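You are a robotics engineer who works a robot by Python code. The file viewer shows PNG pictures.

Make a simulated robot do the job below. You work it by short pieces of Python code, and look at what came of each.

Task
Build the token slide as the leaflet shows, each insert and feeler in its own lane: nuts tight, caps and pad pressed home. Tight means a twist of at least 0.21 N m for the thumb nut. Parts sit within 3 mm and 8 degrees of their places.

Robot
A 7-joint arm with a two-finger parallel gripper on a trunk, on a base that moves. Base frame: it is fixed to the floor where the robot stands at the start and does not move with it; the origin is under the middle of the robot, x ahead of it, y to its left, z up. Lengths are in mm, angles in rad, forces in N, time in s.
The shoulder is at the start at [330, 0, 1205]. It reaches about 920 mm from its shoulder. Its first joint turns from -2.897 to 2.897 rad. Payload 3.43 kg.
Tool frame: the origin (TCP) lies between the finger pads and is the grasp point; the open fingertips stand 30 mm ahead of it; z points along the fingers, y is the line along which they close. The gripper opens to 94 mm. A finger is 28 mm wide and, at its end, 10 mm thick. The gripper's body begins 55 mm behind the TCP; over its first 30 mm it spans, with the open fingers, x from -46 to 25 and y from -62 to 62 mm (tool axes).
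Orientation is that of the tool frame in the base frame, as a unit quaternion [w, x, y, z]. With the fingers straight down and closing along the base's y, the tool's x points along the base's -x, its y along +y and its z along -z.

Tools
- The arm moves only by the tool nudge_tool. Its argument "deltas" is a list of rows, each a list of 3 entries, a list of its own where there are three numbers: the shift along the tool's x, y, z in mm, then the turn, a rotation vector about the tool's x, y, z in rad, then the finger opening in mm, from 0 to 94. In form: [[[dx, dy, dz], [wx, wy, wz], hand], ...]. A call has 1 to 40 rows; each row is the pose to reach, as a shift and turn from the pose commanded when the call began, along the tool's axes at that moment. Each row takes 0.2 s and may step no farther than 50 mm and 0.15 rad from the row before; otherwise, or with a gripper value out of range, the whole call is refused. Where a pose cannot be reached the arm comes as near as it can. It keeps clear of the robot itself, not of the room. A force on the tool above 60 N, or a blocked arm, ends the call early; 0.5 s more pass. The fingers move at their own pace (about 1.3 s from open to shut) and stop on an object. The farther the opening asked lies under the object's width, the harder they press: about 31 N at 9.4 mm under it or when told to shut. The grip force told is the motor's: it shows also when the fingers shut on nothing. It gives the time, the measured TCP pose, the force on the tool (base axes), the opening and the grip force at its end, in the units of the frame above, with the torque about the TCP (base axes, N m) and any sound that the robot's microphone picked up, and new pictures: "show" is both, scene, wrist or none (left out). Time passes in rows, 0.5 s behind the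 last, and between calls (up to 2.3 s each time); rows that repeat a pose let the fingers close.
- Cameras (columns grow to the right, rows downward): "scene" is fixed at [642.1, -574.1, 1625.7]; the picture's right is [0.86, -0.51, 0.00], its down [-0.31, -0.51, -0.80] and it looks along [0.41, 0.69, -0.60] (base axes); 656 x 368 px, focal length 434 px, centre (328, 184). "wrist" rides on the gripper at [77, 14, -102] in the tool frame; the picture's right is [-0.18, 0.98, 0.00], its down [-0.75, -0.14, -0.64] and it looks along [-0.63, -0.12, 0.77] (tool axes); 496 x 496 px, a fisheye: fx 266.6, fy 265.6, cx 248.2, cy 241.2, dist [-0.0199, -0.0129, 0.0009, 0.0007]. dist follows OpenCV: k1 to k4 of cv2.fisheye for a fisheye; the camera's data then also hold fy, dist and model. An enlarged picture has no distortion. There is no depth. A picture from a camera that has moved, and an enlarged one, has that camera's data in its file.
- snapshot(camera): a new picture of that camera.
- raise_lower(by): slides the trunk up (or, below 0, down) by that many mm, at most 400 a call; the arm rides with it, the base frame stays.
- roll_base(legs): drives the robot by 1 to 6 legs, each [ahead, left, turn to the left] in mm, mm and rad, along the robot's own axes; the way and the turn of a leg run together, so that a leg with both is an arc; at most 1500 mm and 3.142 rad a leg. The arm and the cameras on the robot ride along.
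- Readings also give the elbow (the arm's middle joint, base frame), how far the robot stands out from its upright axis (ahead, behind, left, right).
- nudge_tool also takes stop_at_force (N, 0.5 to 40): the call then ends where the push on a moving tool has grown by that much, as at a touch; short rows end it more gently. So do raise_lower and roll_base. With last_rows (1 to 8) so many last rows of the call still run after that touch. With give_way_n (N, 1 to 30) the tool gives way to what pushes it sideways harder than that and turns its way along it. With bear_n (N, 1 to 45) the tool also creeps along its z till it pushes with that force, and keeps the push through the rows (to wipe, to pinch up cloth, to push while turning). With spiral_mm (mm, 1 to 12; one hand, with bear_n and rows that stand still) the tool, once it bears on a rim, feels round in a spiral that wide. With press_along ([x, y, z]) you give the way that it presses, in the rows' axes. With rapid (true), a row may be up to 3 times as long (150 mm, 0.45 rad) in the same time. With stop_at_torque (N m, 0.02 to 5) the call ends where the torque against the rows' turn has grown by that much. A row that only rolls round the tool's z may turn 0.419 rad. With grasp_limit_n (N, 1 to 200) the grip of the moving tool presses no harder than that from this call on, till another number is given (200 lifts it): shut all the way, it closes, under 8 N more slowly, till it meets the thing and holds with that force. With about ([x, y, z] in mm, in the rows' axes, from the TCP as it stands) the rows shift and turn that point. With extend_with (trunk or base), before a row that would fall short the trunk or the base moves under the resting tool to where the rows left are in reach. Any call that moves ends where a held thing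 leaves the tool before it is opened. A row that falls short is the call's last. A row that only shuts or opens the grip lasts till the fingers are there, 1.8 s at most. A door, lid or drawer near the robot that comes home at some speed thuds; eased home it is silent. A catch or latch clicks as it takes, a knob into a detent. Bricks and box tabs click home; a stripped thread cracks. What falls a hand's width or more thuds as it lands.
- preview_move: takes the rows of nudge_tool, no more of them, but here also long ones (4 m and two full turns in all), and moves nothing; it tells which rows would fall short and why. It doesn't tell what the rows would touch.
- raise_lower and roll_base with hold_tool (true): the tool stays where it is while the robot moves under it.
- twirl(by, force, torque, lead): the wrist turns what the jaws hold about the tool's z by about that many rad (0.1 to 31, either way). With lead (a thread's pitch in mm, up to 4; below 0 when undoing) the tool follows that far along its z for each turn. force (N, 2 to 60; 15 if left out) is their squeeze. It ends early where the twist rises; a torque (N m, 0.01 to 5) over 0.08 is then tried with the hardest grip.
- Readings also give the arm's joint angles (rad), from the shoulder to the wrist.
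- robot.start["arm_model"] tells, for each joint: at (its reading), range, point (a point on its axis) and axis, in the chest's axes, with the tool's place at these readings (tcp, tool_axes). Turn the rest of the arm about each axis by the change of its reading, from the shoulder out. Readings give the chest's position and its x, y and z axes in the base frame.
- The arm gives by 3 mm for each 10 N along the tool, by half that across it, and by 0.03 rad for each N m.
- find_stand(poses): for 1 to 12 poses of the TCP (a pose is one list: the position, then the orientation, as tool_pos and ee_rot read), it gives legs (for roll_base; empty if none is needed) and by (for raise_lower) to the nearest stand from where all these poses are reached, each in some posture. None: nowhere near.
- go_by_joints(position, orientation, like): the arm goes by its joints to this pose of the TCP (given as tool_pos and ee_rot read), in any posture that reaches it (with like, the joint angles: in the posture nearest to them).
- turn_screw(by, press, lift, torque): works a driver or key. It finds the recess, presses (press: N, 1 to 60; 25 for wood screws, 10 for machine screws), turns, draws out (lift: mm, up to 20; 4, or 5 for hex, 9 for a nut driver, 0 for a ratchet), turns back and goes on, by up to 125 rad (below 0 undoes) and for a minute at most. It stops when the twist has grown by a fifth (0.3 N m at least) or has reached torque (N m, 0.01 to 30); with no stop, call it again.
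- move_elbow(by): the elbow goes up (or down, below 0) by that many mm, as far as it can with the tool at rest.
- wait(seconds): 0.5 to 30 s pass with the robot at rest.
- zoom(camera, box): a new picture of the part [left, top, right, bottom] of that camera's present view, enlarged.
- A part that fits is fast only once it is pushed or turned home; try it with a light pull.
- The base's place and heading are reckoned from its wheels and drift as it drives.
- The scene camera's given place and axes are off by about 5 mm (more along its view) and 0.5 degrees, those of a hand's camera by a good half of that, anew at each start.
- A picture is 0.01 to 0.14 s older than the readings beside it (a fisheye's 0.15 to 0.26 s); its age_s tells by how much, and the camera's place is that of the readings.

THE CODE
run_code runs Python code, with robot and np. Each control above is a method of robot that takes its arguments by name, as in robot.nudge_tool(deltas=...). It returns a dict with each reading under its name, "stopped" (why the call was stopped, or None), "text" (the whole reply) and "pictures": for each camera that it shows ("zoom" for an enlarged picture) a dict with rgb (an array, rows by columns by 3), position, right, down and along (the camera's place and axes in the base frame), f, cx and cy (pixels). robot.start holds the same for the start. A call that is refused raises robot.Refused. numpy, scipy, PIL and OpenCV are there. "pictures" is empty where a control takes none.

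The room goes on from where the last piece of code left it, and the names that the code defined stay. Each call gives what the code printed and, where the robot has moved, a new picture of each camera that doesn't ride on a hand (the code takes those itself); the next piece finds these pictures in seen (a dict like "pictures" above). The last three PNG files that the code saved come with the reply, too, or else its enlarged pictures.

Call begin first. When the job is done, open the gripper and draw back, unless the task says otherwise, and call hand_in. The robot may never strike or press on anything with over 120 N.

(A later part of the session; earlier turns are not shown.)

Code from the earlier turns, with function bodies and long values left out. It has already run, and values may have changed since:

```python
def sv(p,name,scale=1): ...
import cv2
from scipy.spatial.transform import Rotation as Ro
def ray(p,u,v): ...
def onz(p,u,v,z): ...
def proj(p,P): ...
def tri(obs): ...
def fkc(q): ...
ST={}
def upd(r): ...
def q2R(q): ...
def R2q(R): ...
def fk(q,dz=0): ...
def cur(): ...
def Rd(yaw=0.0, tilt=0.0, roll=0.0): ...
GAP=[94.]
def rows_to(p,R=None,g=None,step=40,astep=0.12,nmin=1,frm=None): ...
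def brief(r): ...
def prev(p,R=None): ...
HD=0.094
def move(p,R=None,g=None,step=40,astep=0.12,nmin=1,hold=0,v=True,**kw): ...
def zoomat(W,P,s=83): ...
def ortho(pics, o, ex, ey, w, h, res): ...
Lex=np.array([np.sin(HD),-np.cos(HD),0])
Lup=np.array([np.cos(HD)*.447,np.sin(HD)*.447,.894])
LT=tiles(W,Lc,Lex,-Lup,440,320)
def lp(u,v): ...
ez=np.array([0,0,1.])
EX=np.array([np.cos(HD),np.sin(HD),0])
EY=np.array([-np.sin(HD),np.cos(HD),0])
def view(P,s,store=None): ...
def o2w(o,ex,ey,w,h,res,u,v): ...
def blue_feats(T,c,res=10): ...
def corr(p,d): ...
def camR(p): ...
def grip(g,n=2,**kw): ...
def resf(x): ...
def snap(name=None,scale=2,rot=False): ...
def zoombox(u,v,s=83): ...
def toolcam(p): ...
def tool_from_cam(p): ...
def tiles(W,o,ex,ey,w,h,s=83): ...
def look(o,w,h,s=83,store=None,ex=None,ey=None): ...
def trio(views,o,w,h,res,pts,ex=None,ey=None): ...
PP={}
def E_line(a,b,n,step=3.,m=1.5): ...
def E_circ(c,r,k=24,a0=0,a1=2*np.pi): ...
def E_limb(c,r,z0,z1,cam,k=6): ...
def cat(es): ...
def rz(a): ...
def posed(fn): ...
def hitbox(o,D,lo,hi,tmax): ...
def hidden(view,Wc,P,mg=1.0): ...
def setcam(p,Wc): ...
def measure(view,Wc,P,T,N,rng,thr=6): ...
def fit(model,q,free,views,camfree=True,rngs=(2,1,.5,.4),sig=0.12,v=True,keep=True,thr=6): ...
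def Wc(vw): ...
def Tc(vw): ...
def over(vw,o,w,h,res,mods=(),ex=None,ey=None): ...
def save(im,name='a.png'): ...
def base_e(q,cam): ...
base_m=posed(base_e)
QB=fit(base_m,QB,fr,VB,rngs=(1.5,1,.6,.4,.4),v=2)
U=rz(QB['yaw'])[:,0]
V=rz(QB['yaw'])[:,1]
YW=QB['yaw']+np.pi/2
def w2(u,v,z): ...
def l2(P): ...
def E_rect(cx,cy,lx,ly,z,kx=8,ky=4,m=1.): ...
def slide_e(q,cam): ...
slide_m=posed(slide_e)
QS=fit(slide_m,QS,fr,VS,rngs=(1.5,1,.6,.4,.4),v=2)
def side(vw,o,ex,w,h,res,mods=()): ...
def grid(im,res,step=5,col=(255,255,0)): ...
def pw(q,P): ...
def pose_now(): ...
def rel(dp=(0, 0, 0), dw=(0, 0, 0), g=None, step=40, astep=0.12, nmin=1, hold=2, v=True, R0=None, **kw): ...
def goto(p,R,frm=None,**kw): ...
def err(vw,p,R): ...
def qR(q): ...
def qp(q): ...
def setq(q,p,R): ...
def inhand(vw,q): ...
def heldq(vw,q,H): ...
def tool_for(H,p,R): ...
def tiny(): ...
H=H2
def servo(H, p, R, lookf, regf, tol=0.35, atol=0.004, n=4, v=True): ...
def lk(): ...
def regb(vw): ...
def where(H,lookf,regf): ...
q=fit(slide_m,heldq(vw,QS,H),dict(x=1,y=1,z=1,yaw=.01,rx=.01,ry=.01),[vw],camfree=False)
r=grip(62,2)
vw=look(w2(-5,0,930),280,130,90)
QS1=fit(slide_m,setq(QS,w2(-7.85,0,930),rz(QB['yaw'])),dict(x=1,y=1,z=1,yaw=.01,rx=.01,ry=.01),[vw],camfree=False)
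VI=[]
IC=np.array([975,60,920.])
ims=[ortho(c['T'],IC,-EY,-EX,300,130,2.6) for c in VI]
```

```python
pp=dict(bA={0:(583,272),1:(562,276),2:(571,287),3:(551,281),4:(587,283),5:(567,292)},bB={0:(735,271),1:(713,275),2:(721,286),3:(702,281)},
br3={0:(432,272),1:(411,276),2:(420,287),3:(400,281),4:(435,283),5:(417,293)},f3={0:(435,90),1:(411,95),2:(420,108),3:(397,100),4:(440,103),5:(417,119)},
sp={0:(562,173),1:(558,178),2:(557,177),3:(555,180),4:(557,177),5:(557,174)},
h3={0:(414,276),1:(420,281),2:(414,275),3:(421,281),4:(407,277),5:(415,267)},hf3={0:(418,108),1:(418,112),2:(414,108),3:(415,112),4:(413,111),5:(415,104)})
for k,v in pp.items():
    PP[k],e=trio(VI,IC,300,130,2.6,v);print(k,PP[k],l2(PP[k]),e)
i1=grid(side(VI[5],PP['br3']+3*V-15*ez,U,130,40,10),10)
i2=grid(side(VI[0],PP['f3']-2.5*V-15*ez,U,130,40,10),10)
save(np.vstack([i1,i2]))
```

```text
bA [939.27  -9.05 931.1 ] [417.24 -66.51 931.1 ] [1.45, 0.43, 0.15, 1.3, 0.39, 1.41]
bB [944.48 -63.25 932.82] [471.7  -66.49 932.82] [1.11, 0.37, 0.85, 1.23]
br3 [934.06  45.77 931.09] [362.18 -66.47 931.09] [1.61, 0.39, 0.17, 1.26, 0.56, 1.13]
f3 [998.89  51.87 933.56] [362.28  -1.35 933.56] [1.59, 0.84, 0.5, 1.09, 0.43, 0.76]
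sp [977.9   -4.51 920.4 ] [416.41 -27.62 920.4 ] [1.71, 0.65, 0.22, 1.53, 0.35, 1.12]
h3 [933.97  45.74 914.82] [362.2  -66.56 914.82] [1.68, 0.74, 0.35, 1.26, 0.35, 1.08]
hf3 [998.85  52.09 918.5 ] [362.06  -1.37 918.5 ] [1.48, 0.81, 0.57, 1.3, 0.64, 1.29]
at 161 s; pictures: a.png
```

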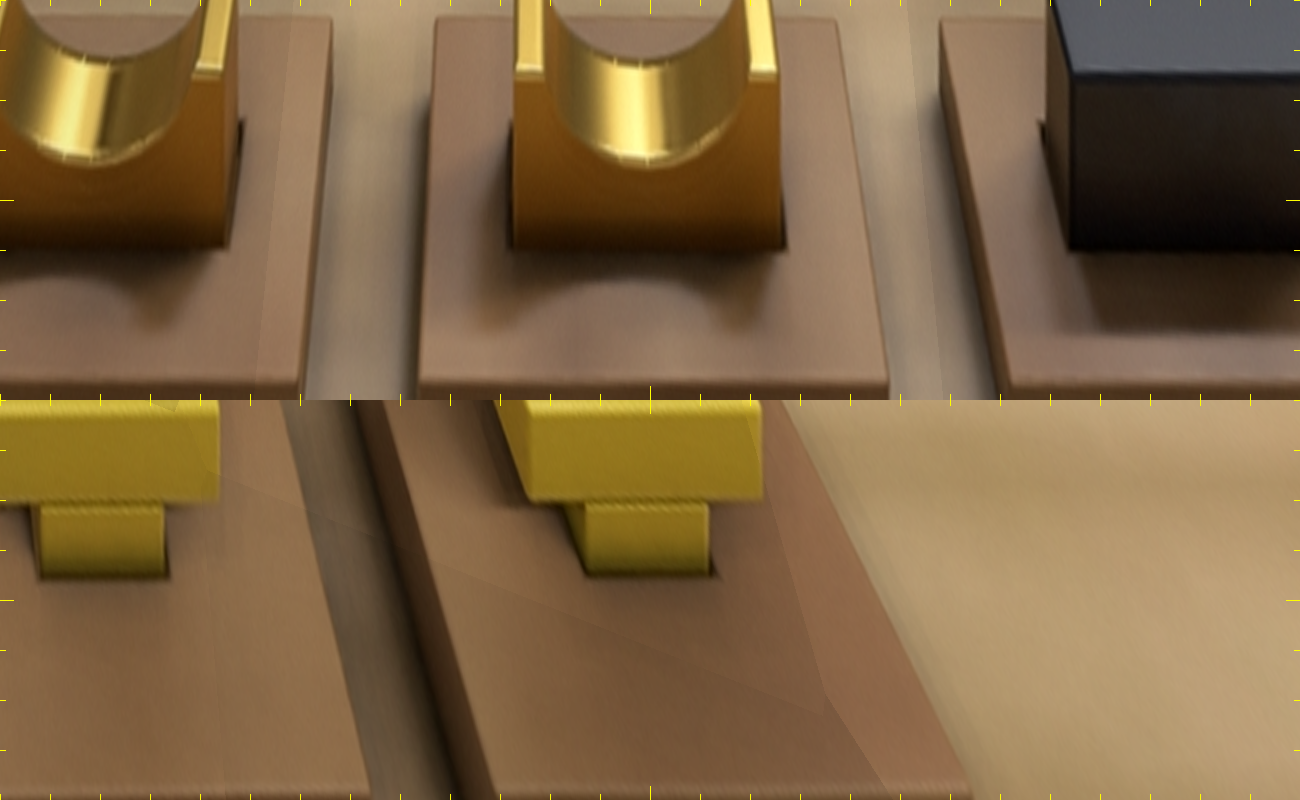

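```python
def hold_e(q,cam):
    e=[]
    for i in range(5): e+=E_rect((i-2)*q['p'],0,q['hl'],q['hw'],q['z1'],8,4)
    for i in range(3): e+=E_rect((i-2)*q['p'],q['dv'],q['hl'],q['hw'],q['z2'],8,4)
    return e
def tray_e(q,cam):
    e=hold_e(q,cam)
    for i in range(3):
        for s in(-1,1): e+=E_rect((i-2)*q['p']+q[f'u{i}']+s*(q['il']/2-q['hn']/2),q[f'v{i}'],q['hn'],q['iw'],q['zb'],2,3,.8)
        e+=E_rect((i-2)*q['p']+q[f'fu{i}'],q['dv']+q[f'fv{i}'],q['fl'],q['fw'],q['zf'],8,2)
    for i in (3,4): e+=E_rect((i-2)*q['p']+q[f'u{i}'],q[f'v{i}'],q['il'],q['iw'],q['zk'],8,3)
    e.append(E_circ([q['su'],q['sv'],q['sz']],q['sr']))
    return e
tray_m=posed(tray_e);hold_m=posed(hold_e)
QT=dict(x=934,y=45.75,z=0,yaw=QB['yaw'],rx=0,ry=0,p=54.7,hl=43.5,hw=22.5,z1=914.5,z2=918.5,dv=65.2,il=26.4,iw=6.5,hn=3,zb=931,zk=931,fl=24,fw=5,zf=933.5,su=54.2,sv=38.9,sz=920.4,sr=9)
for i in range(5):QT[f'u{i}']=QT[f'v{i}']=0
for i in range(3):QT[f'fu{i}']=QT[f'fv{i}']=0
fr={k:1.0 for k in QT if k not in('z','rx','ry')};fr['yaw']=.01
for k in fr:
    if k[-1].isdigit() and k[0]!='z':fr[k]=.31
QT=fit(tray_m,QT,fr,VI,rngs=(2,1.5,1,.6,.4,.4),v=2)
save(np.vstack([over(VI[i],pw(QT,[-27,32,925]),230,100,6,[(tray_m,QT)]) for i in (0,5)]))
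```

```text
n=2042 med=0.051 in=0.87 | x=934.09(0.2) y=46.13(0.2) yaw=-1.4755(0.0004) p=55.11(0.09) hl=43.79(0.07) hw=21.83(0.04) z1=914.94(0.3) z2=918.98(0.3) dv=65.12(0.1) il=26.06(0.05) iw=5.88(0.02) hn=2.92(0.02) zb=930.94(0.3) zk=931.03(0.3) fl=23.90(0.05) fw=4.88(0.02) zf=934.37(0.3) su=54.37(0.09) sv=38.73(0.07) sz=920.49(0.3) sr=8.99(0.02) u0=0.01(0.03) v0=0.07(0.03) u1=-0.09(0.02) v1=-0.14(0.03) u2=-0.15(0.02) v2=-0.11(0.03) u3=0.21(0.03) v3=-0.19(0.02) u4=0.25(0.04) v4=-0.19(0.02) fu0=0.03(0.04) fv0=-0.05(0.02) fu1=-0.03(0.03) fv1=-0.03(0.02) fu2=-0.03(0.03) fv2=-0.00(0.02)
  cam [ 0.56 -0.83 -0.34  1.21  1.22  1.74]
  cam [ 0.27  0.55 -0.31  0.12  1.04  0.23]
  cam [-0.07 -0.27  0.32 -0.42 -0.65 -0.52]
  cam [-0.95 -0.07 -0.17 -0.25 -0.01 -2.23]
  cam [ 0.24 -0.17  1.1  -1.65  0.04  1.41]
  cam [ 0.18  0.79  0.43 -1.13 -0.85  1.51]
at 161 s; pictures: a.png
```

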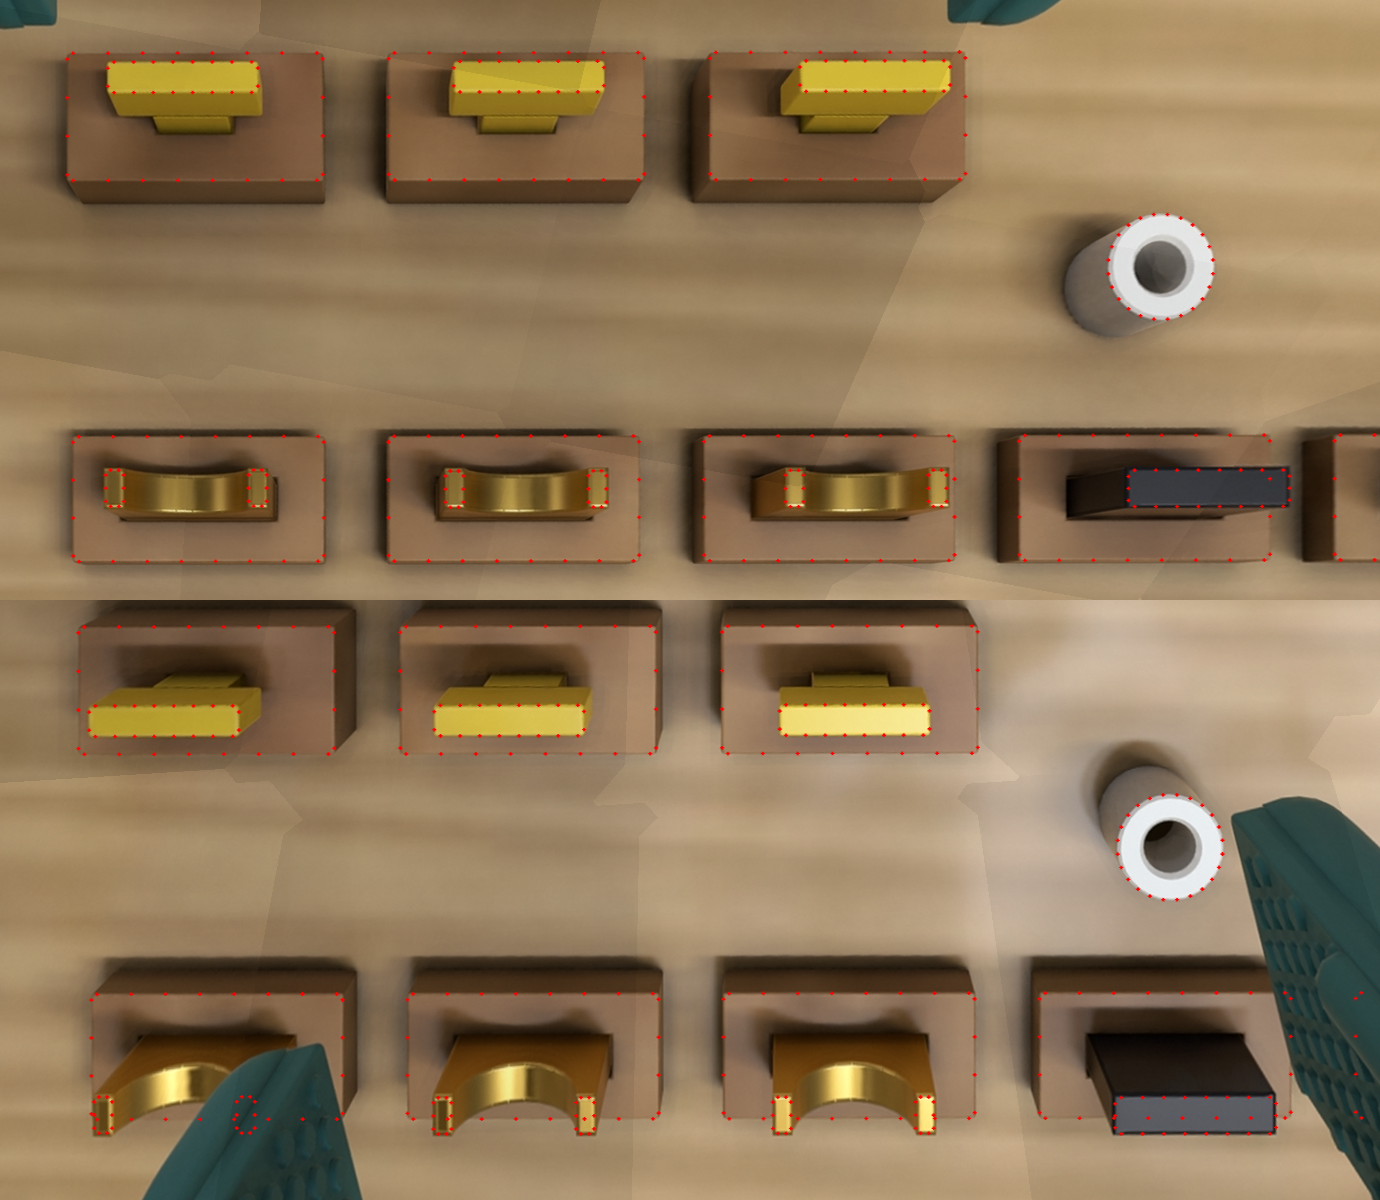

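```python
def comb(*ms): return lambda q,cam: cat([m(qq,cam) for m,qq in ms])
def ins_e(q,cam):
    if q['brass']:
        e=[]
        for s in(-1,1): e+=E_rect(s*11.57,0,2.92,5.88,0,3,4,.7)
    else: e=E_rect(0,0,26.06,5.88,0,12,4)
    if q.get('h'): e.append(E_line([-12,-2.94,-q['h']],[12,-2.94,-q['h']],[0,0,-1],10))
    return e
ins_m=posed(ins_e)
def insq(i): return setq(dict(brass=i<3),pw(QT,[(i-2)*QT['p']+QT[f'u{i}'],QT[f'v{i}'],931.0]),rz(QT['yaw']))
def lk_tray(c):
    return lambda: look(c+V*25,150,110,100)
def reg_tray(vw): fit(hold_m,QT,{},[vw],v=0,rngs=(2,1,.5))
I0=(np.zeros(3),np.eye(3))
def pick_insert(i):
    q=insq(i);c=qp(q);Rg=Rd(QT['yaw']+np.pi/2);pg=c-8*V+[0,0,30-7]
    goto(pg+[0,0,75],Rg,g=36,hold=0,v=False)
    goto(pg+[0,0,12],Rg,step=25,v=False)
    vw=lk_tray(c)();reg_tray(vw);f=err(vw,pg,Rg)
    goto(pg,Rg,frm=f,step=6,v=False)
    servo(I0,pg,Rg,lk_tray(c),reg_tray,tol=.6,atol=.008,n=2)
    r=grip(10,3,grasp_limit_n=15);print(brief(r))
    vw=lk_tray(c)();reg_tray(vw);vw['T']=[zoomat(vw['W'],c,60)]
    q=fit(ins_m,q,dict(x=.5,y=.5,yaw=.02),[vw],camfree=False,rngs=(1,.5,.4));H=inhand(vw,q);print('in hand',H[0])
    i1=over(vw,c,45,30,10,[(ins_m,q)])
    r=rel([0,0,14],step=3.5,hold=2)
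    rel([0,0,30],hold=2,v=False)
    return q,H,i1
def recheck(m,q,H,s=60,free=None,rngs=(1,.5,.4)):
    W=snap();vw=dict(W=W,st=dict(ST));q=heldq(vw,q,H);vw['T']=[zoomat(W,qp(q)-[0,0,5],s)]
    q=fit(m,q,dict(x=.5,y=.5,yaw=.02) if free is None else free,[vw],camfree=False,rngs=rngs);H2=inhand(vw,q);print('in hand',H2[0],'moved',H2[0]-H[0])
    return q,H2,vw
goto(pw(QT,[55,-8,1030]),Rd(HD-1.4),v=False)
q,H,i1=pick_insert(3)
q,H,vw=recheck(ins_m,q,H,70)
i2=grid(side(vw,pw(q,[0,-2.94,-12]),U,45,30,10,[(ins_m,q)]),10,2)
save(np.hstack([i1,i2,cv2.resize(vw['T'][0]['rgb'],(300,300))]))
```

```text
to go u,v,z [ -1.15  -0.25 -11.17] mrad [-3.49  3.47 -5.1 ]
  off u,v,z [ 0.71 -0.47  0.03] mrad [ 0.16 -7.31  4.68]
  off u,v,z [0.45 0.03 0.42] mrad [-0.24  5.62  0.26]
t=171.7 p=[932.1, -7.9, 954.4] q=[-0.001, -0.048, 0.999, -0.002] F=[0.05, 0.3, 0.71] T=[-0.02, 0.0, -0.01] gap=25.5 gf=13.0 stop=None j=[-0.848, 0.991, 1.915, 2.11, -0.895, -1.6, -1.435]
n=18 med=0.136 in=0.56 | x=939.20(0.07) y=-8.96(0.5) yaw=-1.5100(0.008)
in hand [-7.75 -0.27 23.18]
t=173.0 p=[932.6, -9.5, 968.2] q=[-0.001, -0.048, 0.999, -0.002] F=[-0.28, 0.33, -0.24] T=[0.0, -0.03, 0.0] gap=25.5 gf=13.2 stop=None j=[-0.84, 1.0, 1.885, 2.133, -0.918, -1.628, -1.447]
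n=18 med=0.074 in=0.89 | x=938.21(0.07) y=-9.92(0.5) yaw=-1.4791(0.008)
in hand [-8.16 -0.27 23.18] moved [-0.41 -0.   -0.  ]
at 174 s; pictures: scene, a.png
```

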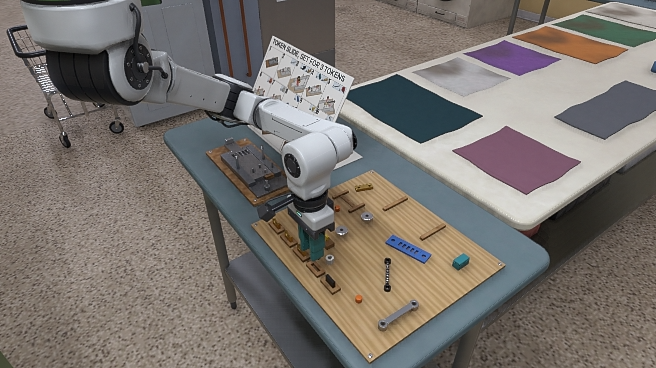

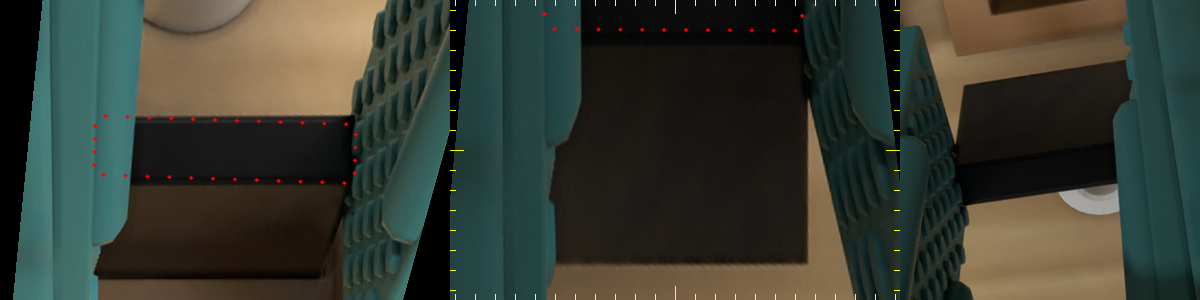

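```python
def insb_e(q,cam):
    # frame at the bottom centre
    e=[E_line([-11,-2.95,0.05],[12.5,-2.95,0.05],[0,0,-1],14),E_line([13,-3,0],[13,-3,13],[1,0,0],8)]
    if q['brass']: e.append(E_line([10.2,2.95,21.95],[13,2.95,21.95],[0,1,0],4,.6))
    else: e.append(E_line([-9,2.95,21.95],[12.5,2.95,21.95],[0,1,0],10))
    return e
insb_m=posed(insb_e)
def to_bottom(H,h): 
    R=Ro.from_matrix(H[1]);return H[0]+[0,0,h],np.array([[0,-1,0],[-1,0,0],[0,0,-1.]])
Hb=to_bottom(H,22);print(H[1])
q,Hb,vw=recheck(insb_m,q,Hb,60,dict(x=.5,y=.5,yaw=.02,rx=.03))
i2=side(vw,pw(q,[0,-2.94,11]),U,45,40,10,[(insb_m,q)])
FILLED=set()
def slide_part(q,cam):
    e=[E_line([-79,s*q['Wd']/2,0],[30,s*q['Wd']/2,0],[0,s,0],24) for s in(-1,1)]+[E_line([-q['L']/2,-27,0],[-q['L']/2,27,0],[-1,0,0],12)]
    for i in range(5):
        if (5-i) not in FILLED: e+=E_rect(q['ku'],(i-2)*q['kp'],q['kl'],q['kw'],0,8,3,1.5)
    for s in(-1,1): e.append(E_line([-125,s*q['tw']/2,0],[-90,s*q['tw']/2,0],[0,s,0],10))
    return e
slp_m=posed(slide_part)
def lane(n,z=0): return pw(QS1,[QS['ku'],(3-n)*QS['kp'],z])
def lk_lane(H):
    def f():
        vw=look(w2(-55,-10,930),170,110,100);c=H[0];vw['boxes']=[(c+[-3.5,-13.5,-22.5],c+[3.5,13.5,.5])];return vw
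    return f
WFIX=dict(QB)
def reg_work(vw): fit(comb((base_m,QB),(slp_m,QS1)),{},{},[vw],v=0,rngs=(2,1,.5))
def reg_slide(vw): reg_work(vw);fit(comb((slp_m,QS1)),{},{},[vw],v=0,rngs=(.8,.5))
def over_lane(n,Hb):
    Rp=rz(QS1['yaw']);pt,Rt=tool_for(Hb,lane(n,3),Rp)
    goto([pt[0]-5,pt[1],1045],Rt,hold=0,v=False)
    goto(pt+[0,0,14],Rt,step=20,v=False)
    return servo(Hb,lane(n,2.5),Rp,lk_lane(Hb),reg_slide,tol=.25,atol=.008,n=5)
rel([0,0,45],hold=0,v=False)
vw,pp,Rp=over_lane(1,Hb)
save(np.hstack([i2,over(vw,lane(2),70,50,8,[(slp_m,QS1),(insb_m,heldq(vw,q,Hb))])]))
```

```text
[[ 0.   -1.    0.  ]
 [-1.   -0.   -0.01]
 [ 0.01 -0.   -1.  ]]
n=20 med=0.009 in=0.95 | x=937.99(0.2) y=-10.15(0.06) yaw=-1.4776(0.007) rx=-0.0144(0.01)
in hand [-7.96 -0.35 45.18] moved [ 0.2  -0.08  0.  ]
  off u,v,z [ -1.56  -0.51 -13.47] mrad [-0.43 -1.95  1.81]
  off u,v,z [ 0.87 -1.31 -0.06] mrad [-1.05 -2.16  2.48]
  off u,v,z [ 0.2   0.38 -0.08] mrad [ 0.16 -1.94  2.87]
  off u,v,z [ 0.21  0.26 -0.11] mrad [ 0.18 -1.76  2.67]
  off u,v,z [ 0.2   0.22 -0.1 ] mrad [ 0.09 -1.86  2.42]
  off u,v,z [-0.06  0.27 -0.18] mrad [ 0.18 -1.69  2.64]
at 183 s; pictures: scene, a.png
```

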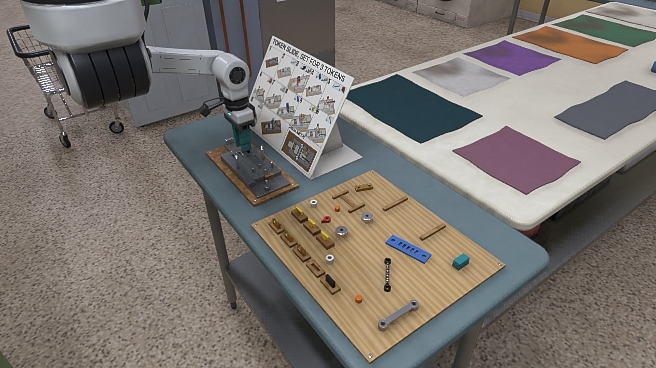

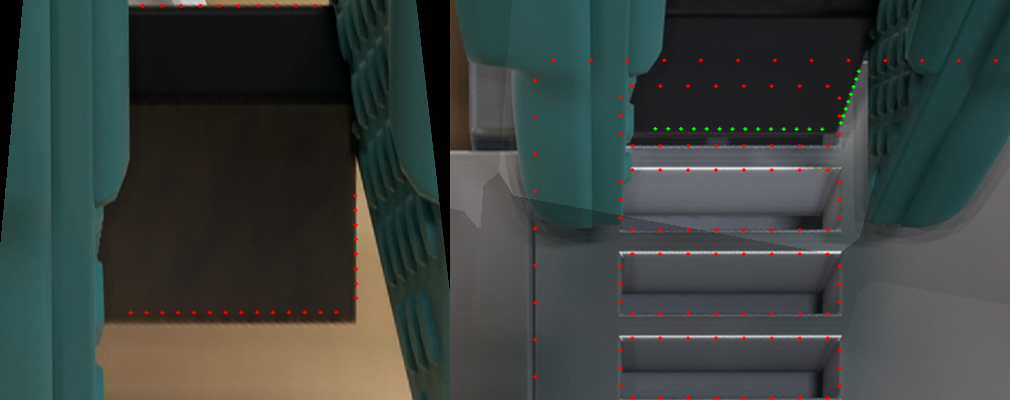

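```python
def insb_e(q,cam):
    t=q['t']/2;l=q['l']/2
    e=[E_line([-11,-t,0.0],[12.5,-t,0.0],[0,-1,0],14),E_line([l,-t,0],[l,-t,13],[1,0,0],8)]
    if q['brass']: e.append(E_line([10.2,t,22],[13,t,22],[0,1,0],4,.6))
    else: e.append(E_line([-9,t,22],[12.5,t,22],[0,1,0],10))
    return e
insb_m=posed(insb_e);q.update(t=6.3,l=26.4)
Hb=(np.array([-7.8,-0.15,45.18]),np.array([[0,-1,0],[-1,0,0],[0,0,-1.]]))
rel([0,0,10],v=False)
q,Hb,vw=recheck(insb_m,q,Hb,50,dict(x=.5,y=.5,yaw=.02,t=.5))
i2=side(vw,pw(q,[0,-3.1,11]),U,40,40,16,[(insb_m,q)])
save(np.hstack([i2,cv2.resize(vw['T'][0]['rgb'],(640,640))]))
```

```text
n=29 med=0.006 in=1.00 | x=979.58(0.03) y=478.00(0.05) yaw=-1.4753(0.005) t=6.56(0.06)
in hand [-7.73  0.05 45.18] moved [0.07 0.2  0.  ]
at 184 s; pictures: scene, a.png
```

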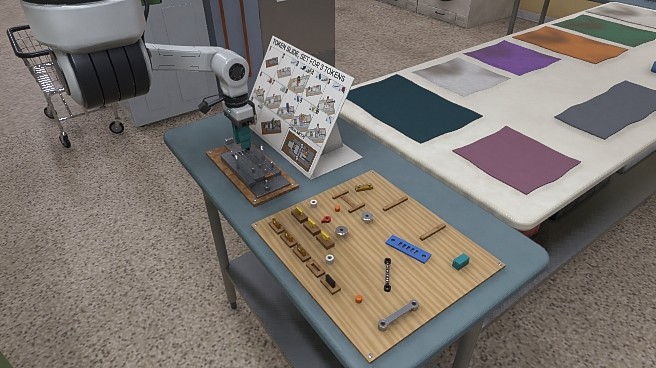

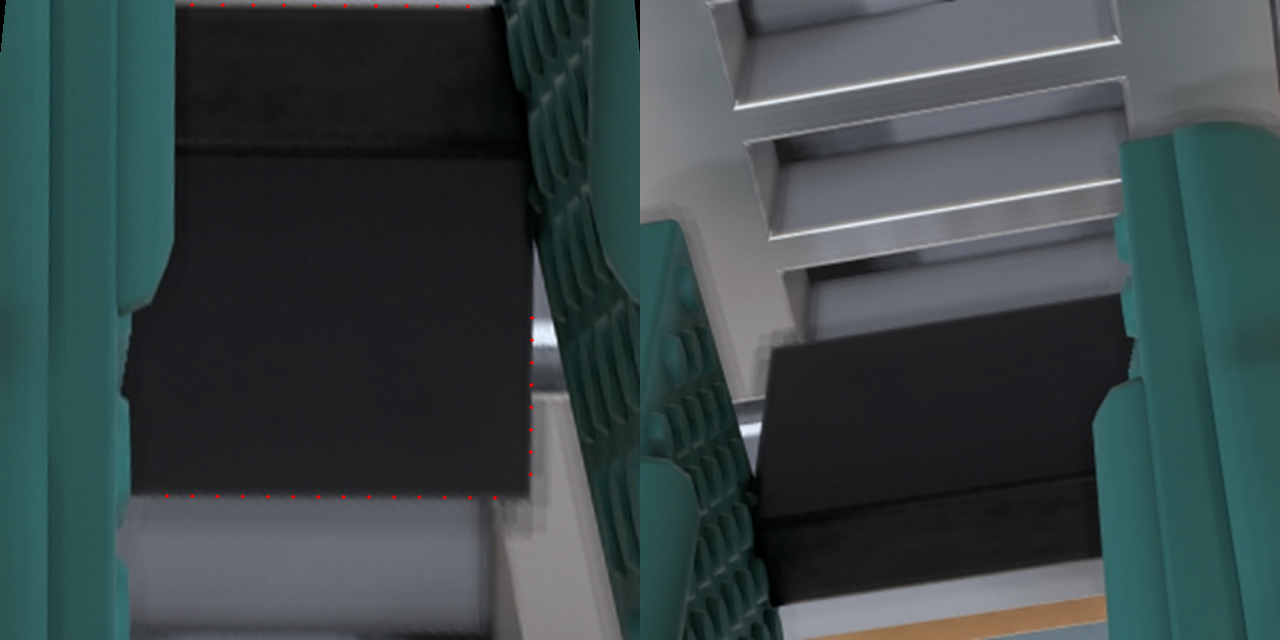

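```python
def servo(H,p,R,lookf,regf,tol=.3,atol=.005,n=5,v=True,up=4.):
    for i in range(n+1):
        vw=lookf();regf(vw);p0,R0=tool_from_cam(Wc(vw));pp=p0+R0@H[0];Rp=R0@H[1]
        d=np.array(p)-pp;w=Ro.from_matrix(R@Rp.T).as_rotvec()
        if v:print('  off u,v,z',np.array([d@U,d@V,d[2]]),'mrad',np.array([w@U,w@V,w[2]])*1000)
        if (np.hypot(d[0],d[1])<tol and abs(d[2])<1.0 and abs(w[2])<atol and np.hypot(w[0],w[1])<.012) or i==n: return vw,pp,Rp
        if abs(w[2])<atol*.6:w[2]=0
        if np.hypot(w[0],w[1])<.006:w[:2]=0
        if abs(d[2])<.5:d[2]=0
        dp=d+(pp-p0)-Ro.from_rotvec(w).apply(pp-p0);wl=(R0.T@w).tolist()
        hs=[max(up,-dp[2])]*2+list(np.linspace(max(up,-dp[2]),0,4 if -dp[2]<8 else 6)[1:])+[0]
        upd(robot.nudge_tool(deltas=[[(R0.T@(dp+[0,0,h])).tolist(),wl,GAP[0]] for h in hs]))
vw,pp,Rp=servo(Hb,lane(1,2.5),rz(QS1['yaw']),lk_lane(Hb),reg_slide,tol=.25,atol=.008)
r=rel([0,0,-17],step=1.5,hold=0,stop_at_force=4)
vw=where(Hb,lk_lane(Hb),reg_slide)
save(over(vw,lane(2),70,50,8,[(slp_m,QS1)]))
```

```text
off u,v,z [-0.39  0.88 -9.28] mrad [-12.45  -4.44  -1.55]
  off u,v,z [-0.26 -0.07 -1.63] mrad [-2.67  8.47 -2.21]
  off u,v,z [ 0.   -0.52  0.49] mrad [ 2.21 -3.25 -1.45]
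  off u,v,z [-0.84 -0.35  0.34] mrad [ 1.68 -1.91 -0.24]
  off u,v,z [0.43 0.55 0.65] mrad [ 0.3  -2.54 -0.59]
  off u,v,z [ 0.43  0.15 -0.18] mrad [ 2.44 -3.83 -0.64]
t=193.0 p=[972.9, 477.2, 965.2] q=[0.001, -0.047, 0.999, 0.002] F=[0.7, -0.2, 0.3] T=[-0.02, -0.02, 0.02] gap=25.5 gf=13.2 stop=stopped in row 10: the force on the tool changed by as much as was asked; the commanded pose now lies on the row's line, as far along as the tool got j=[-1.679, 1.299, 1.857, 1.501, -1.306, -1.262, 0.016]
  part at [-63.81  20.45 920.8 ]
at 193 s; pictures: scene, a.png
```

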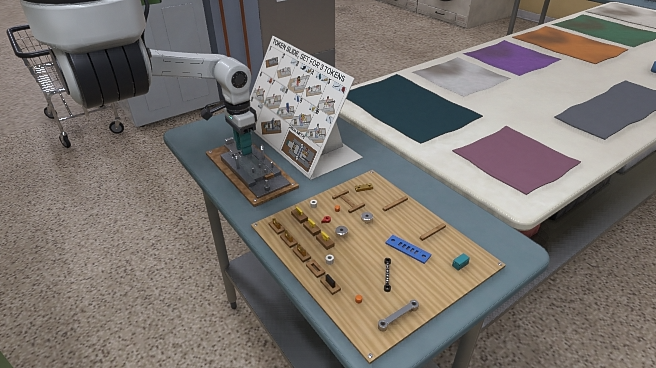

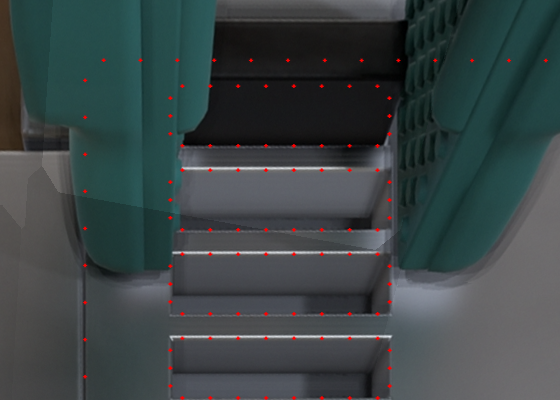

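```python
r=rel([0,0,-1.5],step=.5,hold=3);vw=where(Hb,lk_lane(Hb),reg_slide)
r=rel([0,0,-1.],step=.5,hold=3);vw=where(Hb,lk_lane(Hb),reg_slide);tiny()
```

```text
t=194.3 p=[972.9, 477.2, 965.1] q=[0.001, -0.047, 0.999, 0.002] F=[-0.51, 0.79, 5.14] T=[-0.06, -0.05, 0.04] gap=25.5 gf=13.2 stop=None j=[-1.679, 1.299, 1.857, 1.499, -1.306, -1.262, 0.016]
  part at [-63.82  20.42 920.83]
t=195.4 p=[973.0, 477.5, 965.0] q=[0.0, -0.046, 0.999, -0.001] F=[-0.37, -2.13, 4.76] T=[-0.16, -0.06, -0.01] gap=25.5 gf=13.7 stop=None j=[-1.679, 1.297, 1.855, 1.496, -1.311, -1.262, 0.023]
  part at [-63.9   20.53 920.8 ]
at 195 s; pictures: scene, t.png
```

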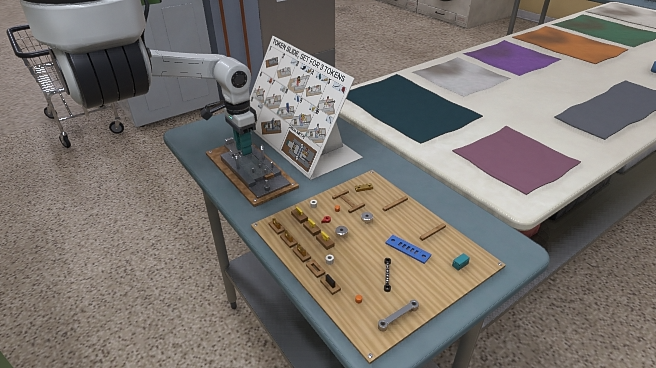

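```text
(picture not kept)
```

```python
rel([0,0,2],hold=1,v=False)
r=grip(33,2);print(brief(r))
rel([0,0,25],step=8,hold=2,v=False)
FILLED.add(1)
vw=look(w2(-55,-10,930),170,110,100);reg_slide(vw);vw['T']=tiles(vw['W'],lane(2),U,-V,40,60,50)
mk=np.array([lane(1,z)+[0,0,0]-3.15*V+U*u for u in(-10,0,10) for z in(10,11,12,13)])
i1=side(vw,lane(1,6)-3.15*V,U,40,30,16,[mk])
mk=np.array([lane(3,z)+3.7*V+U*u for u in(-10,0,10) for z in(0,-8,-10,-12)])
i2=side(vw,lane(3,-6)+3.7*V,U,40,30,16,[mk])
save(np.hstack([i1,i2]))
```

```text
t=196.9 p=[973.1, 479.8, 965.4] q=[-0.005, -0.046, 0.999, 0.001] F=[0.45, -0.97, 1.46] T=[0.0, 0.01, -0.01] gap=32.9 gf=0.1 stop=None j=[-1.674, 1.299, 1.857, 1.491, -1.307, -1.267, 0.021]
at 198 s; pictures: scene, a.png
```

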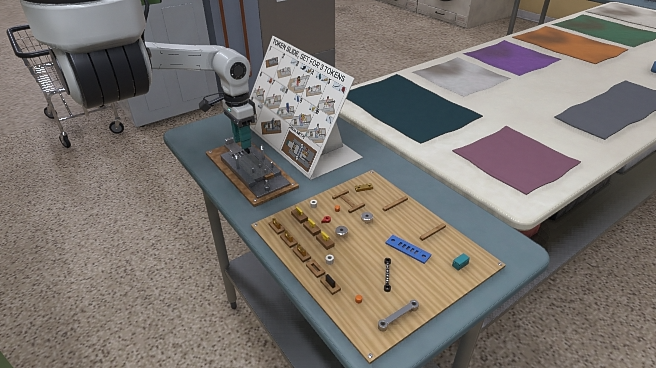

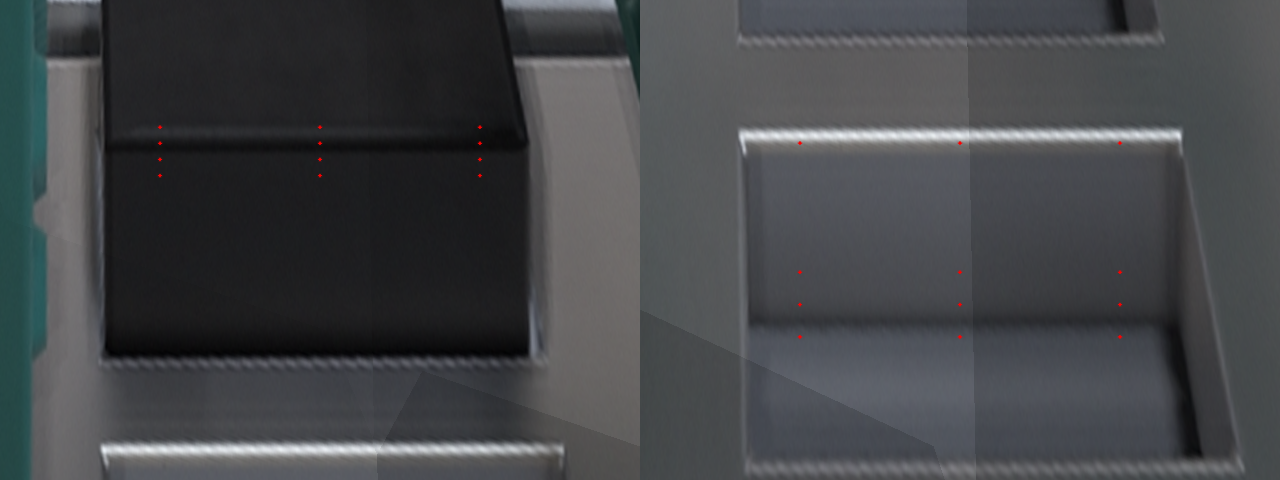

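```python
def servo(H,p,R,lookf,regf,tol=.3,atol=.005,n=5,v=True):
    last=None
    for i in range(n+1):
        vw=lookf();regf(vw);p0,R0=tool_from_cam(Wc(vw));pp=p0+R0@H[0];Rp=R0@H[1]
        d=np.array(p)-pp;w=Ro.from_matrix(R@Rp.T).as_rotvec()
        done=(np.hypot(d[0],d[1])<tol and abs(d[2])<1.0 and abs(w[2])<atol and np.hypot(w[0],w[1])<.012) or i==n
        if v and (done or v>1):print(f'  off[{i}] u,v,z',np.array([d@U,d@V,d[2]]),'mrad',np.array([w@U,w@V,w[2]])*1000)
        if done: return vw,pp,Rp
        if abs(w[2])<atol*.6:w[2]=0
        if np.hypot(w[0],w[1])<.007:w[:2]=0
        if abs(d[2])<.6:d[2]=0
        dp=d+(pp-p0)-Ro.from_rotvec(w).apply(pp-p0)
        rel(dp,w,R0=R0,hold=2,v=False,step=5 if np.linalg.norm(dp)<40 else 20)
RDN=np.array([[0,-1,0],[-1,0,0],[0,0,-1.]])
def pick_insert(i):
    q=insq(i);c=qp(q);Rg=Rd(QT['yaw']+np.pi/2);pg=c-8*V+[0,0,30-7]
    goto([pg[0],pg[1],1040],Rg,g=36,hold=0,v=False)
    goto(pg+[0,0,12],Rg,step=25,v=False)
    vw=lk_tray(c)();reg_tray(vw);f=tool_from_cam(Wc(vw))
    goto(pg,Rg,frm=f,step=6,v=False)
    servo(I0,pg,Rg,lk_tray(c),reg_tray,tol=.5,atol=.008,n=3)
    r=grip(10,3,grasp_limit_n=15);print(brief(r))
    vw=lk_tray(c)();reg_tray(vw);H=inhand(vw,q);print('in hand',H[0])
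    r=rel([0,0,14],step=3.5,hold=2)
    rel([0,0,30],hold=2,v=False)
    q.update(t=6.5,l=26.4);Hb=(np.array([H[0][0],0,H[0][2]+22]),RDN)
    q,Hb,vw=recheck(insb_m,q,Hb,50,dict(x=.6,y=.6,yaw=.02,rx=.015),rngs=(1.2,.6,.4))
    return q,Hb,side(vw,pw(q,[0,-3.1,11]),U,40,40,10,[(insb_m,q)])
def scenezoom(P,s=62):
    S=robot.snapshot(camera='scene')['pictures']['scene'];u,v=proj(S,P)[0]
    return robot.zoom(camera='scene',box=[u-s*.89,v-s/2,u+s*.89,v+s/2])['pictures']['zoom']
rel([0,0,60],hold=0,v=False)
q,Hb,i1=pick_insert(2)
Z=scenezoom(qp(q),50)
save(np.hstack([i1,cv2.resize(Z['rgb'][84:284,228:428],(400,400),interpolation=cv2.INTER_CUBIC)]))
```

```text
off[1] u,v,z [ 0.4  -0.13  0.36] mrad [ 4.97 -2.82 -2.24]
t=206.4 p=[928.1, 45.9, 955.0] q=[-0.003, -0.048, 0.999, 0.0] F=[0.04, -0.14, 0.18] T=[0.01, 0.02, -0.02] gap=25.7 gf=13.0 stop=None j=[-1.038, 1.035, 1.984, 2.162, -0.899, -1.566, -1.326]
in hand [-7.71 -0.05 23.32]
t=208.1 p=[928.1, 44.9, 968.2] q=[-0.003, -0.048, 0.999, 0.0] F=[0.02, 0.1, -0.76] T=[-0.01, 0.01, 0.02] gap=25.7 gf=12.8 stop=None j=[-1.033, 1.045, 1.957, 2.189, -0.922, -1.593, -1.339]
n=21 med=0.008 in=1.00 | x=932.87(0.04) y=47.38(0.05) yaw=-1.4724(0.006) rx=-0.0073(0.006)
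in hand [-8.13 -0.14 45.32] moved [-0.42 -0.14 -0.  ]
at 209 s; pictures: scene, a.png
```

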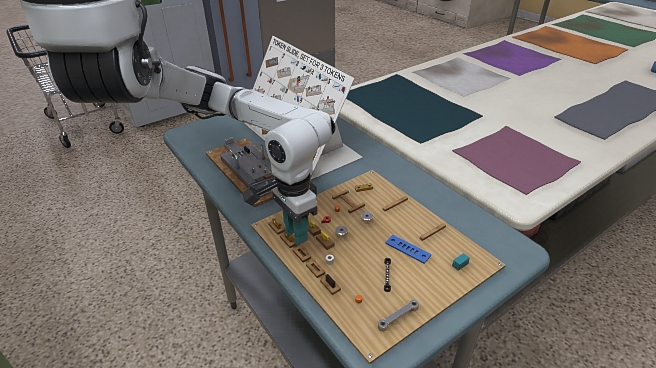

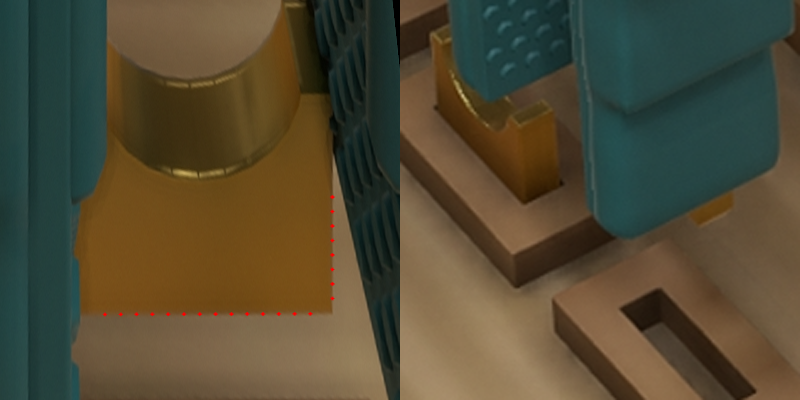

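```python
def put_insert(n,q,Hb):
    rel([0,0,45],hold=0,v=False)
    Rp=rz(QS1['yaw']);pt,Rt=tool_for(Hb,lane(n,4),Rp)
    goto([pt[0]-3,pt[1],1045],Rt,hold=0,v=False)
    goto(pt+[0,0,14],Rt,step=20,v=False)
    vw,pp,Rp=servo(Hb,lane(n,4),Rp,lk_lane(Hb),reg_slide,tol=.3,atol=.008,n=6)
    r=rel([0,0,-17],step=1.5,hold=0,stop_at_force=4,v=False)
    vw=lk_lane(Hb)();reg_slide(vw);p0,R0=tool_from_cam(Wc(vw));pp=p0+R0@Hb[0];print('  part at',l2(pp),'lane',l2(lane(n)))
    if pp[2]<922:
        r=grip(33,2);rel([0,0,25],step=8,hold=2,v=False);FILLED.add(n)
        vw=look(w2(-55,-10,930),170,110,100);reg_slide(vw)
    else: print('NOT IN')
    return over(vw,lane(3),70,70,6,[(slp_m,QS1)])
rel([0,0,20],v=False)
Z=scenezoom(qp(q)+[0,0,20],50)
i1=put_insert(2,q,Hb)
save(np.hstack([i1,cv2.resize(Z['rgb'][104:264,248:408],(420,420),interpolation=cv2.INTER_CUBIC)]))
save(ortho(LT,lp(990,725),Lex,-Lup,40,30,20),'b.png')
```

```text
off[6] u,v,z [ 0.35  0.25 -0.02] mrad [ 4.02 -2.26 -1.69]
t=221.6 p=[963.2, 476.4, 966.7] q=[0.0, -0.049, 0.999, 0.001] F=[-0.3, 0.3, 0.9] T=[0.02, -0.01, 0.03] gap=25.7 gf=13.2 stop=stopped in row 12: the force on the tool changed by as much as was asked; the commanded pose now lies on the row's line, as far along as the tool got j=[-1.714, 1.283, 1.848, 1.529, -1.283, -1.278, 0.017]
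  part at [-63.54  10.1  920.56] lane [-63.58  10.27 930.21]
at 224 s; pictures: scene, a.png, b.png
```

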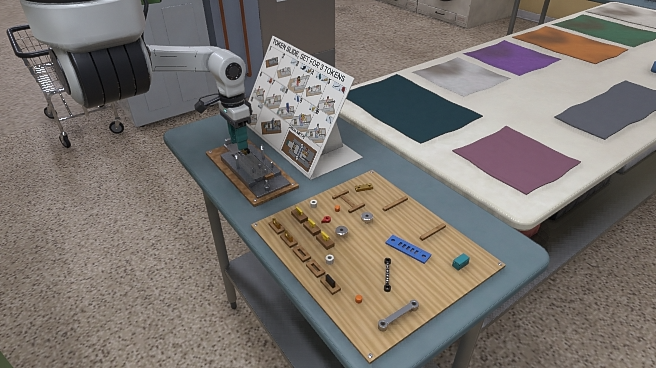

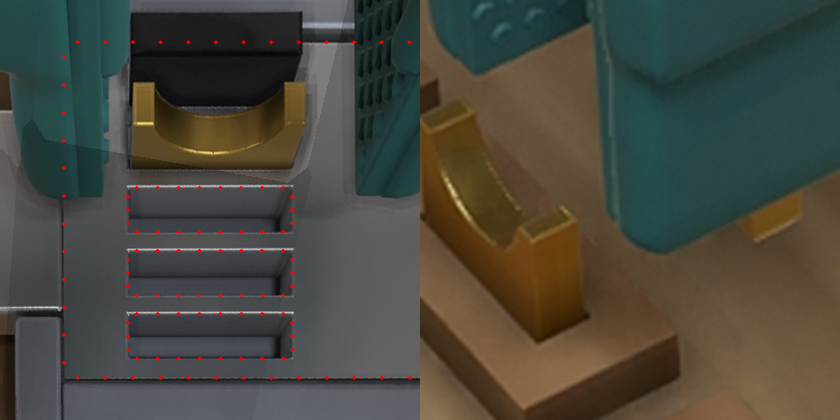

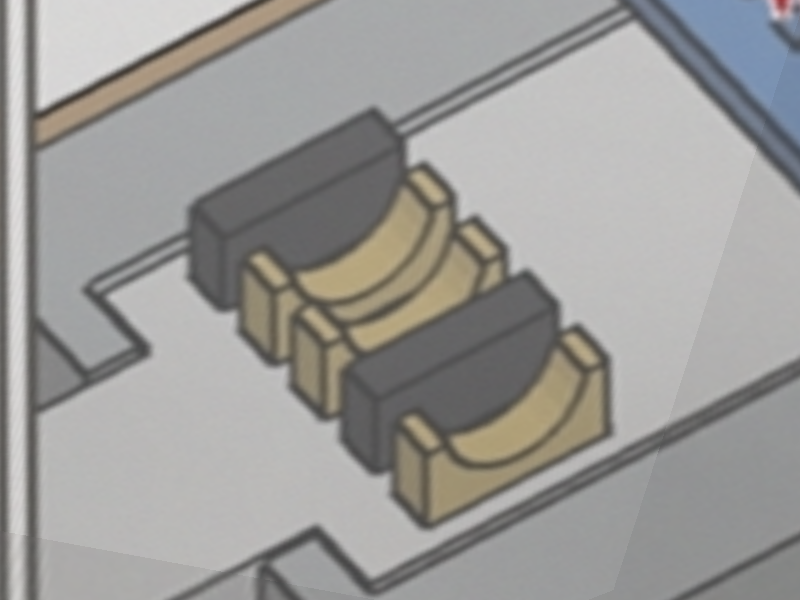

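```python
rel([0,0,55],hold=0,v=False)
q,Hb,i1=pick_insert(1)
i2=put_insert(3,q,Hb)
assert 3 in FILLED
rel([0,0,55],hold=0,v=False)
q,Hb,i3=pick_insert(4)
i4=put_insert(4,q,Hb)
save(np.hstack([i1,i2[:400],i3,i4[:400]]))
```

```text
off[0] u,v,z [0.25 0.06 0.78] mrad [ 2.99 -0.15 -3.59]
t=231.4 p=[921.9, 100.2, 953.4] q=[-0.002, -0.049, 0.999, -0.001] F=[-0.06, 0.61, 1.3] T=[0.04, 0.0, -0.01] gap=25.6 gf=13.5 stop=None j=[-1.257, 1.052, 2.026, 2.194, -0.887, -1.543, -1.155]
in hand [-7.64 -0.13 22.22]
t=232.7 p=[922.8, 99.8, 967.4] q=[-0.002, -0.05, 0.999, -0.001] F=[0.09, -0.12, -0.02] T=[-0.01, 0.02, 0.01] gap=25.6 gf=13.6 stop=None j=[-1.251, 1.063, 1.997, 2.217, -0.911, -1.569, -1.164]
n=21 med=0.012 in=1.00 | x=928.76(0.04) y=99.46(0.05) yaw=-1.4745(0.006) rx=-0.0157(0.006)
in hand [-7.75 -0.04 44.22] moved [-0.12 -0.04 -0.  ]
  off[6] u,v,z [-0.7  -0.09 -0.6 ] mrad [-1.21  1.39  1.17]
t=245.6 p=[952.5, 474.5, 965.7] q=[0.006, -0.049, 0.999, -0.001] F=[-0.3, 0.9, 1.1] T=[0.01, 0.0, 0.0] gap=25.5 gf=13.3 stop=stopped in row 12: the force on the tool changed by as much as was asked; the commanded pose now lies on the row's line, as far along as the tool got j=[-1.749, 1.283, 1.861, 1.56, -1.278, -1.264, 0.017]
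  part at [-63.19  -0.17 920.58] lane [-63.6   -0.26 930.25]
  off[3] u,v,z [-0.48 -0.47  0.  ] mrad [-2.21  1.86 -4.09]
t=257.8 p=[937.6, -64.9, 952.6] q=[0.002, -0.046, 0.999, 0.002] F=[-0.17, 1.43, 0.19] T=[0.12, -0.02, 0.06] gap=25.4 gf=13.2 stop=None j=[-0.632, 0.974, 1.843, 2.016, -0.902, -1.616, -1.534]
in hand [-7.77  0.43 23.61]
t=259.1 p=[937.2, -66.0, 967.5] q=[0.001, -0.046, 0.999, 0.0] F=[-0.39, 0.02, -0.42] T=[0.0, 0.0, 0.0] gap=25.4 gf=13.1 stop=None j=[-0.627, 0.983, 1.817, 2.04, -0.923, -1.641, -1.546]
n=29 med=0.006 in=1.00 | x=942.75(0.04) y=-64.36(0.05) yaw=-1.4770(0.005) rx=-0.0039(0.003)
in hand [-7.78 -0.18 45.61] moved [-0.01 -0.18 -0.  ]
  off[3] u,v,z [-0.14 -0.02 -0.46] mrad [ 2.44 -0.22  0.64]
t=271.6 p=[943.3, 473.9, 966.5] q=[0.002, -0.047, 0.999, 0.0] F=[0.2, 0.2, -0.2] T=[0.07, 0.0, 0.01] gap=25.4 gf=13.1 stop=stopped in row 12: the force on the tool changed by as much as was asked; the commanded pose now lies on the row's line, as far along as the tool got j=[-1.754, 1.33, 1.915, 1.583, -1.312, -1.22, 0.005]
  part at [-62.7  -10.39 920.37] lane [-63.61 -10.78 930.29]
at 274 s; pictures: scene, a.png
```

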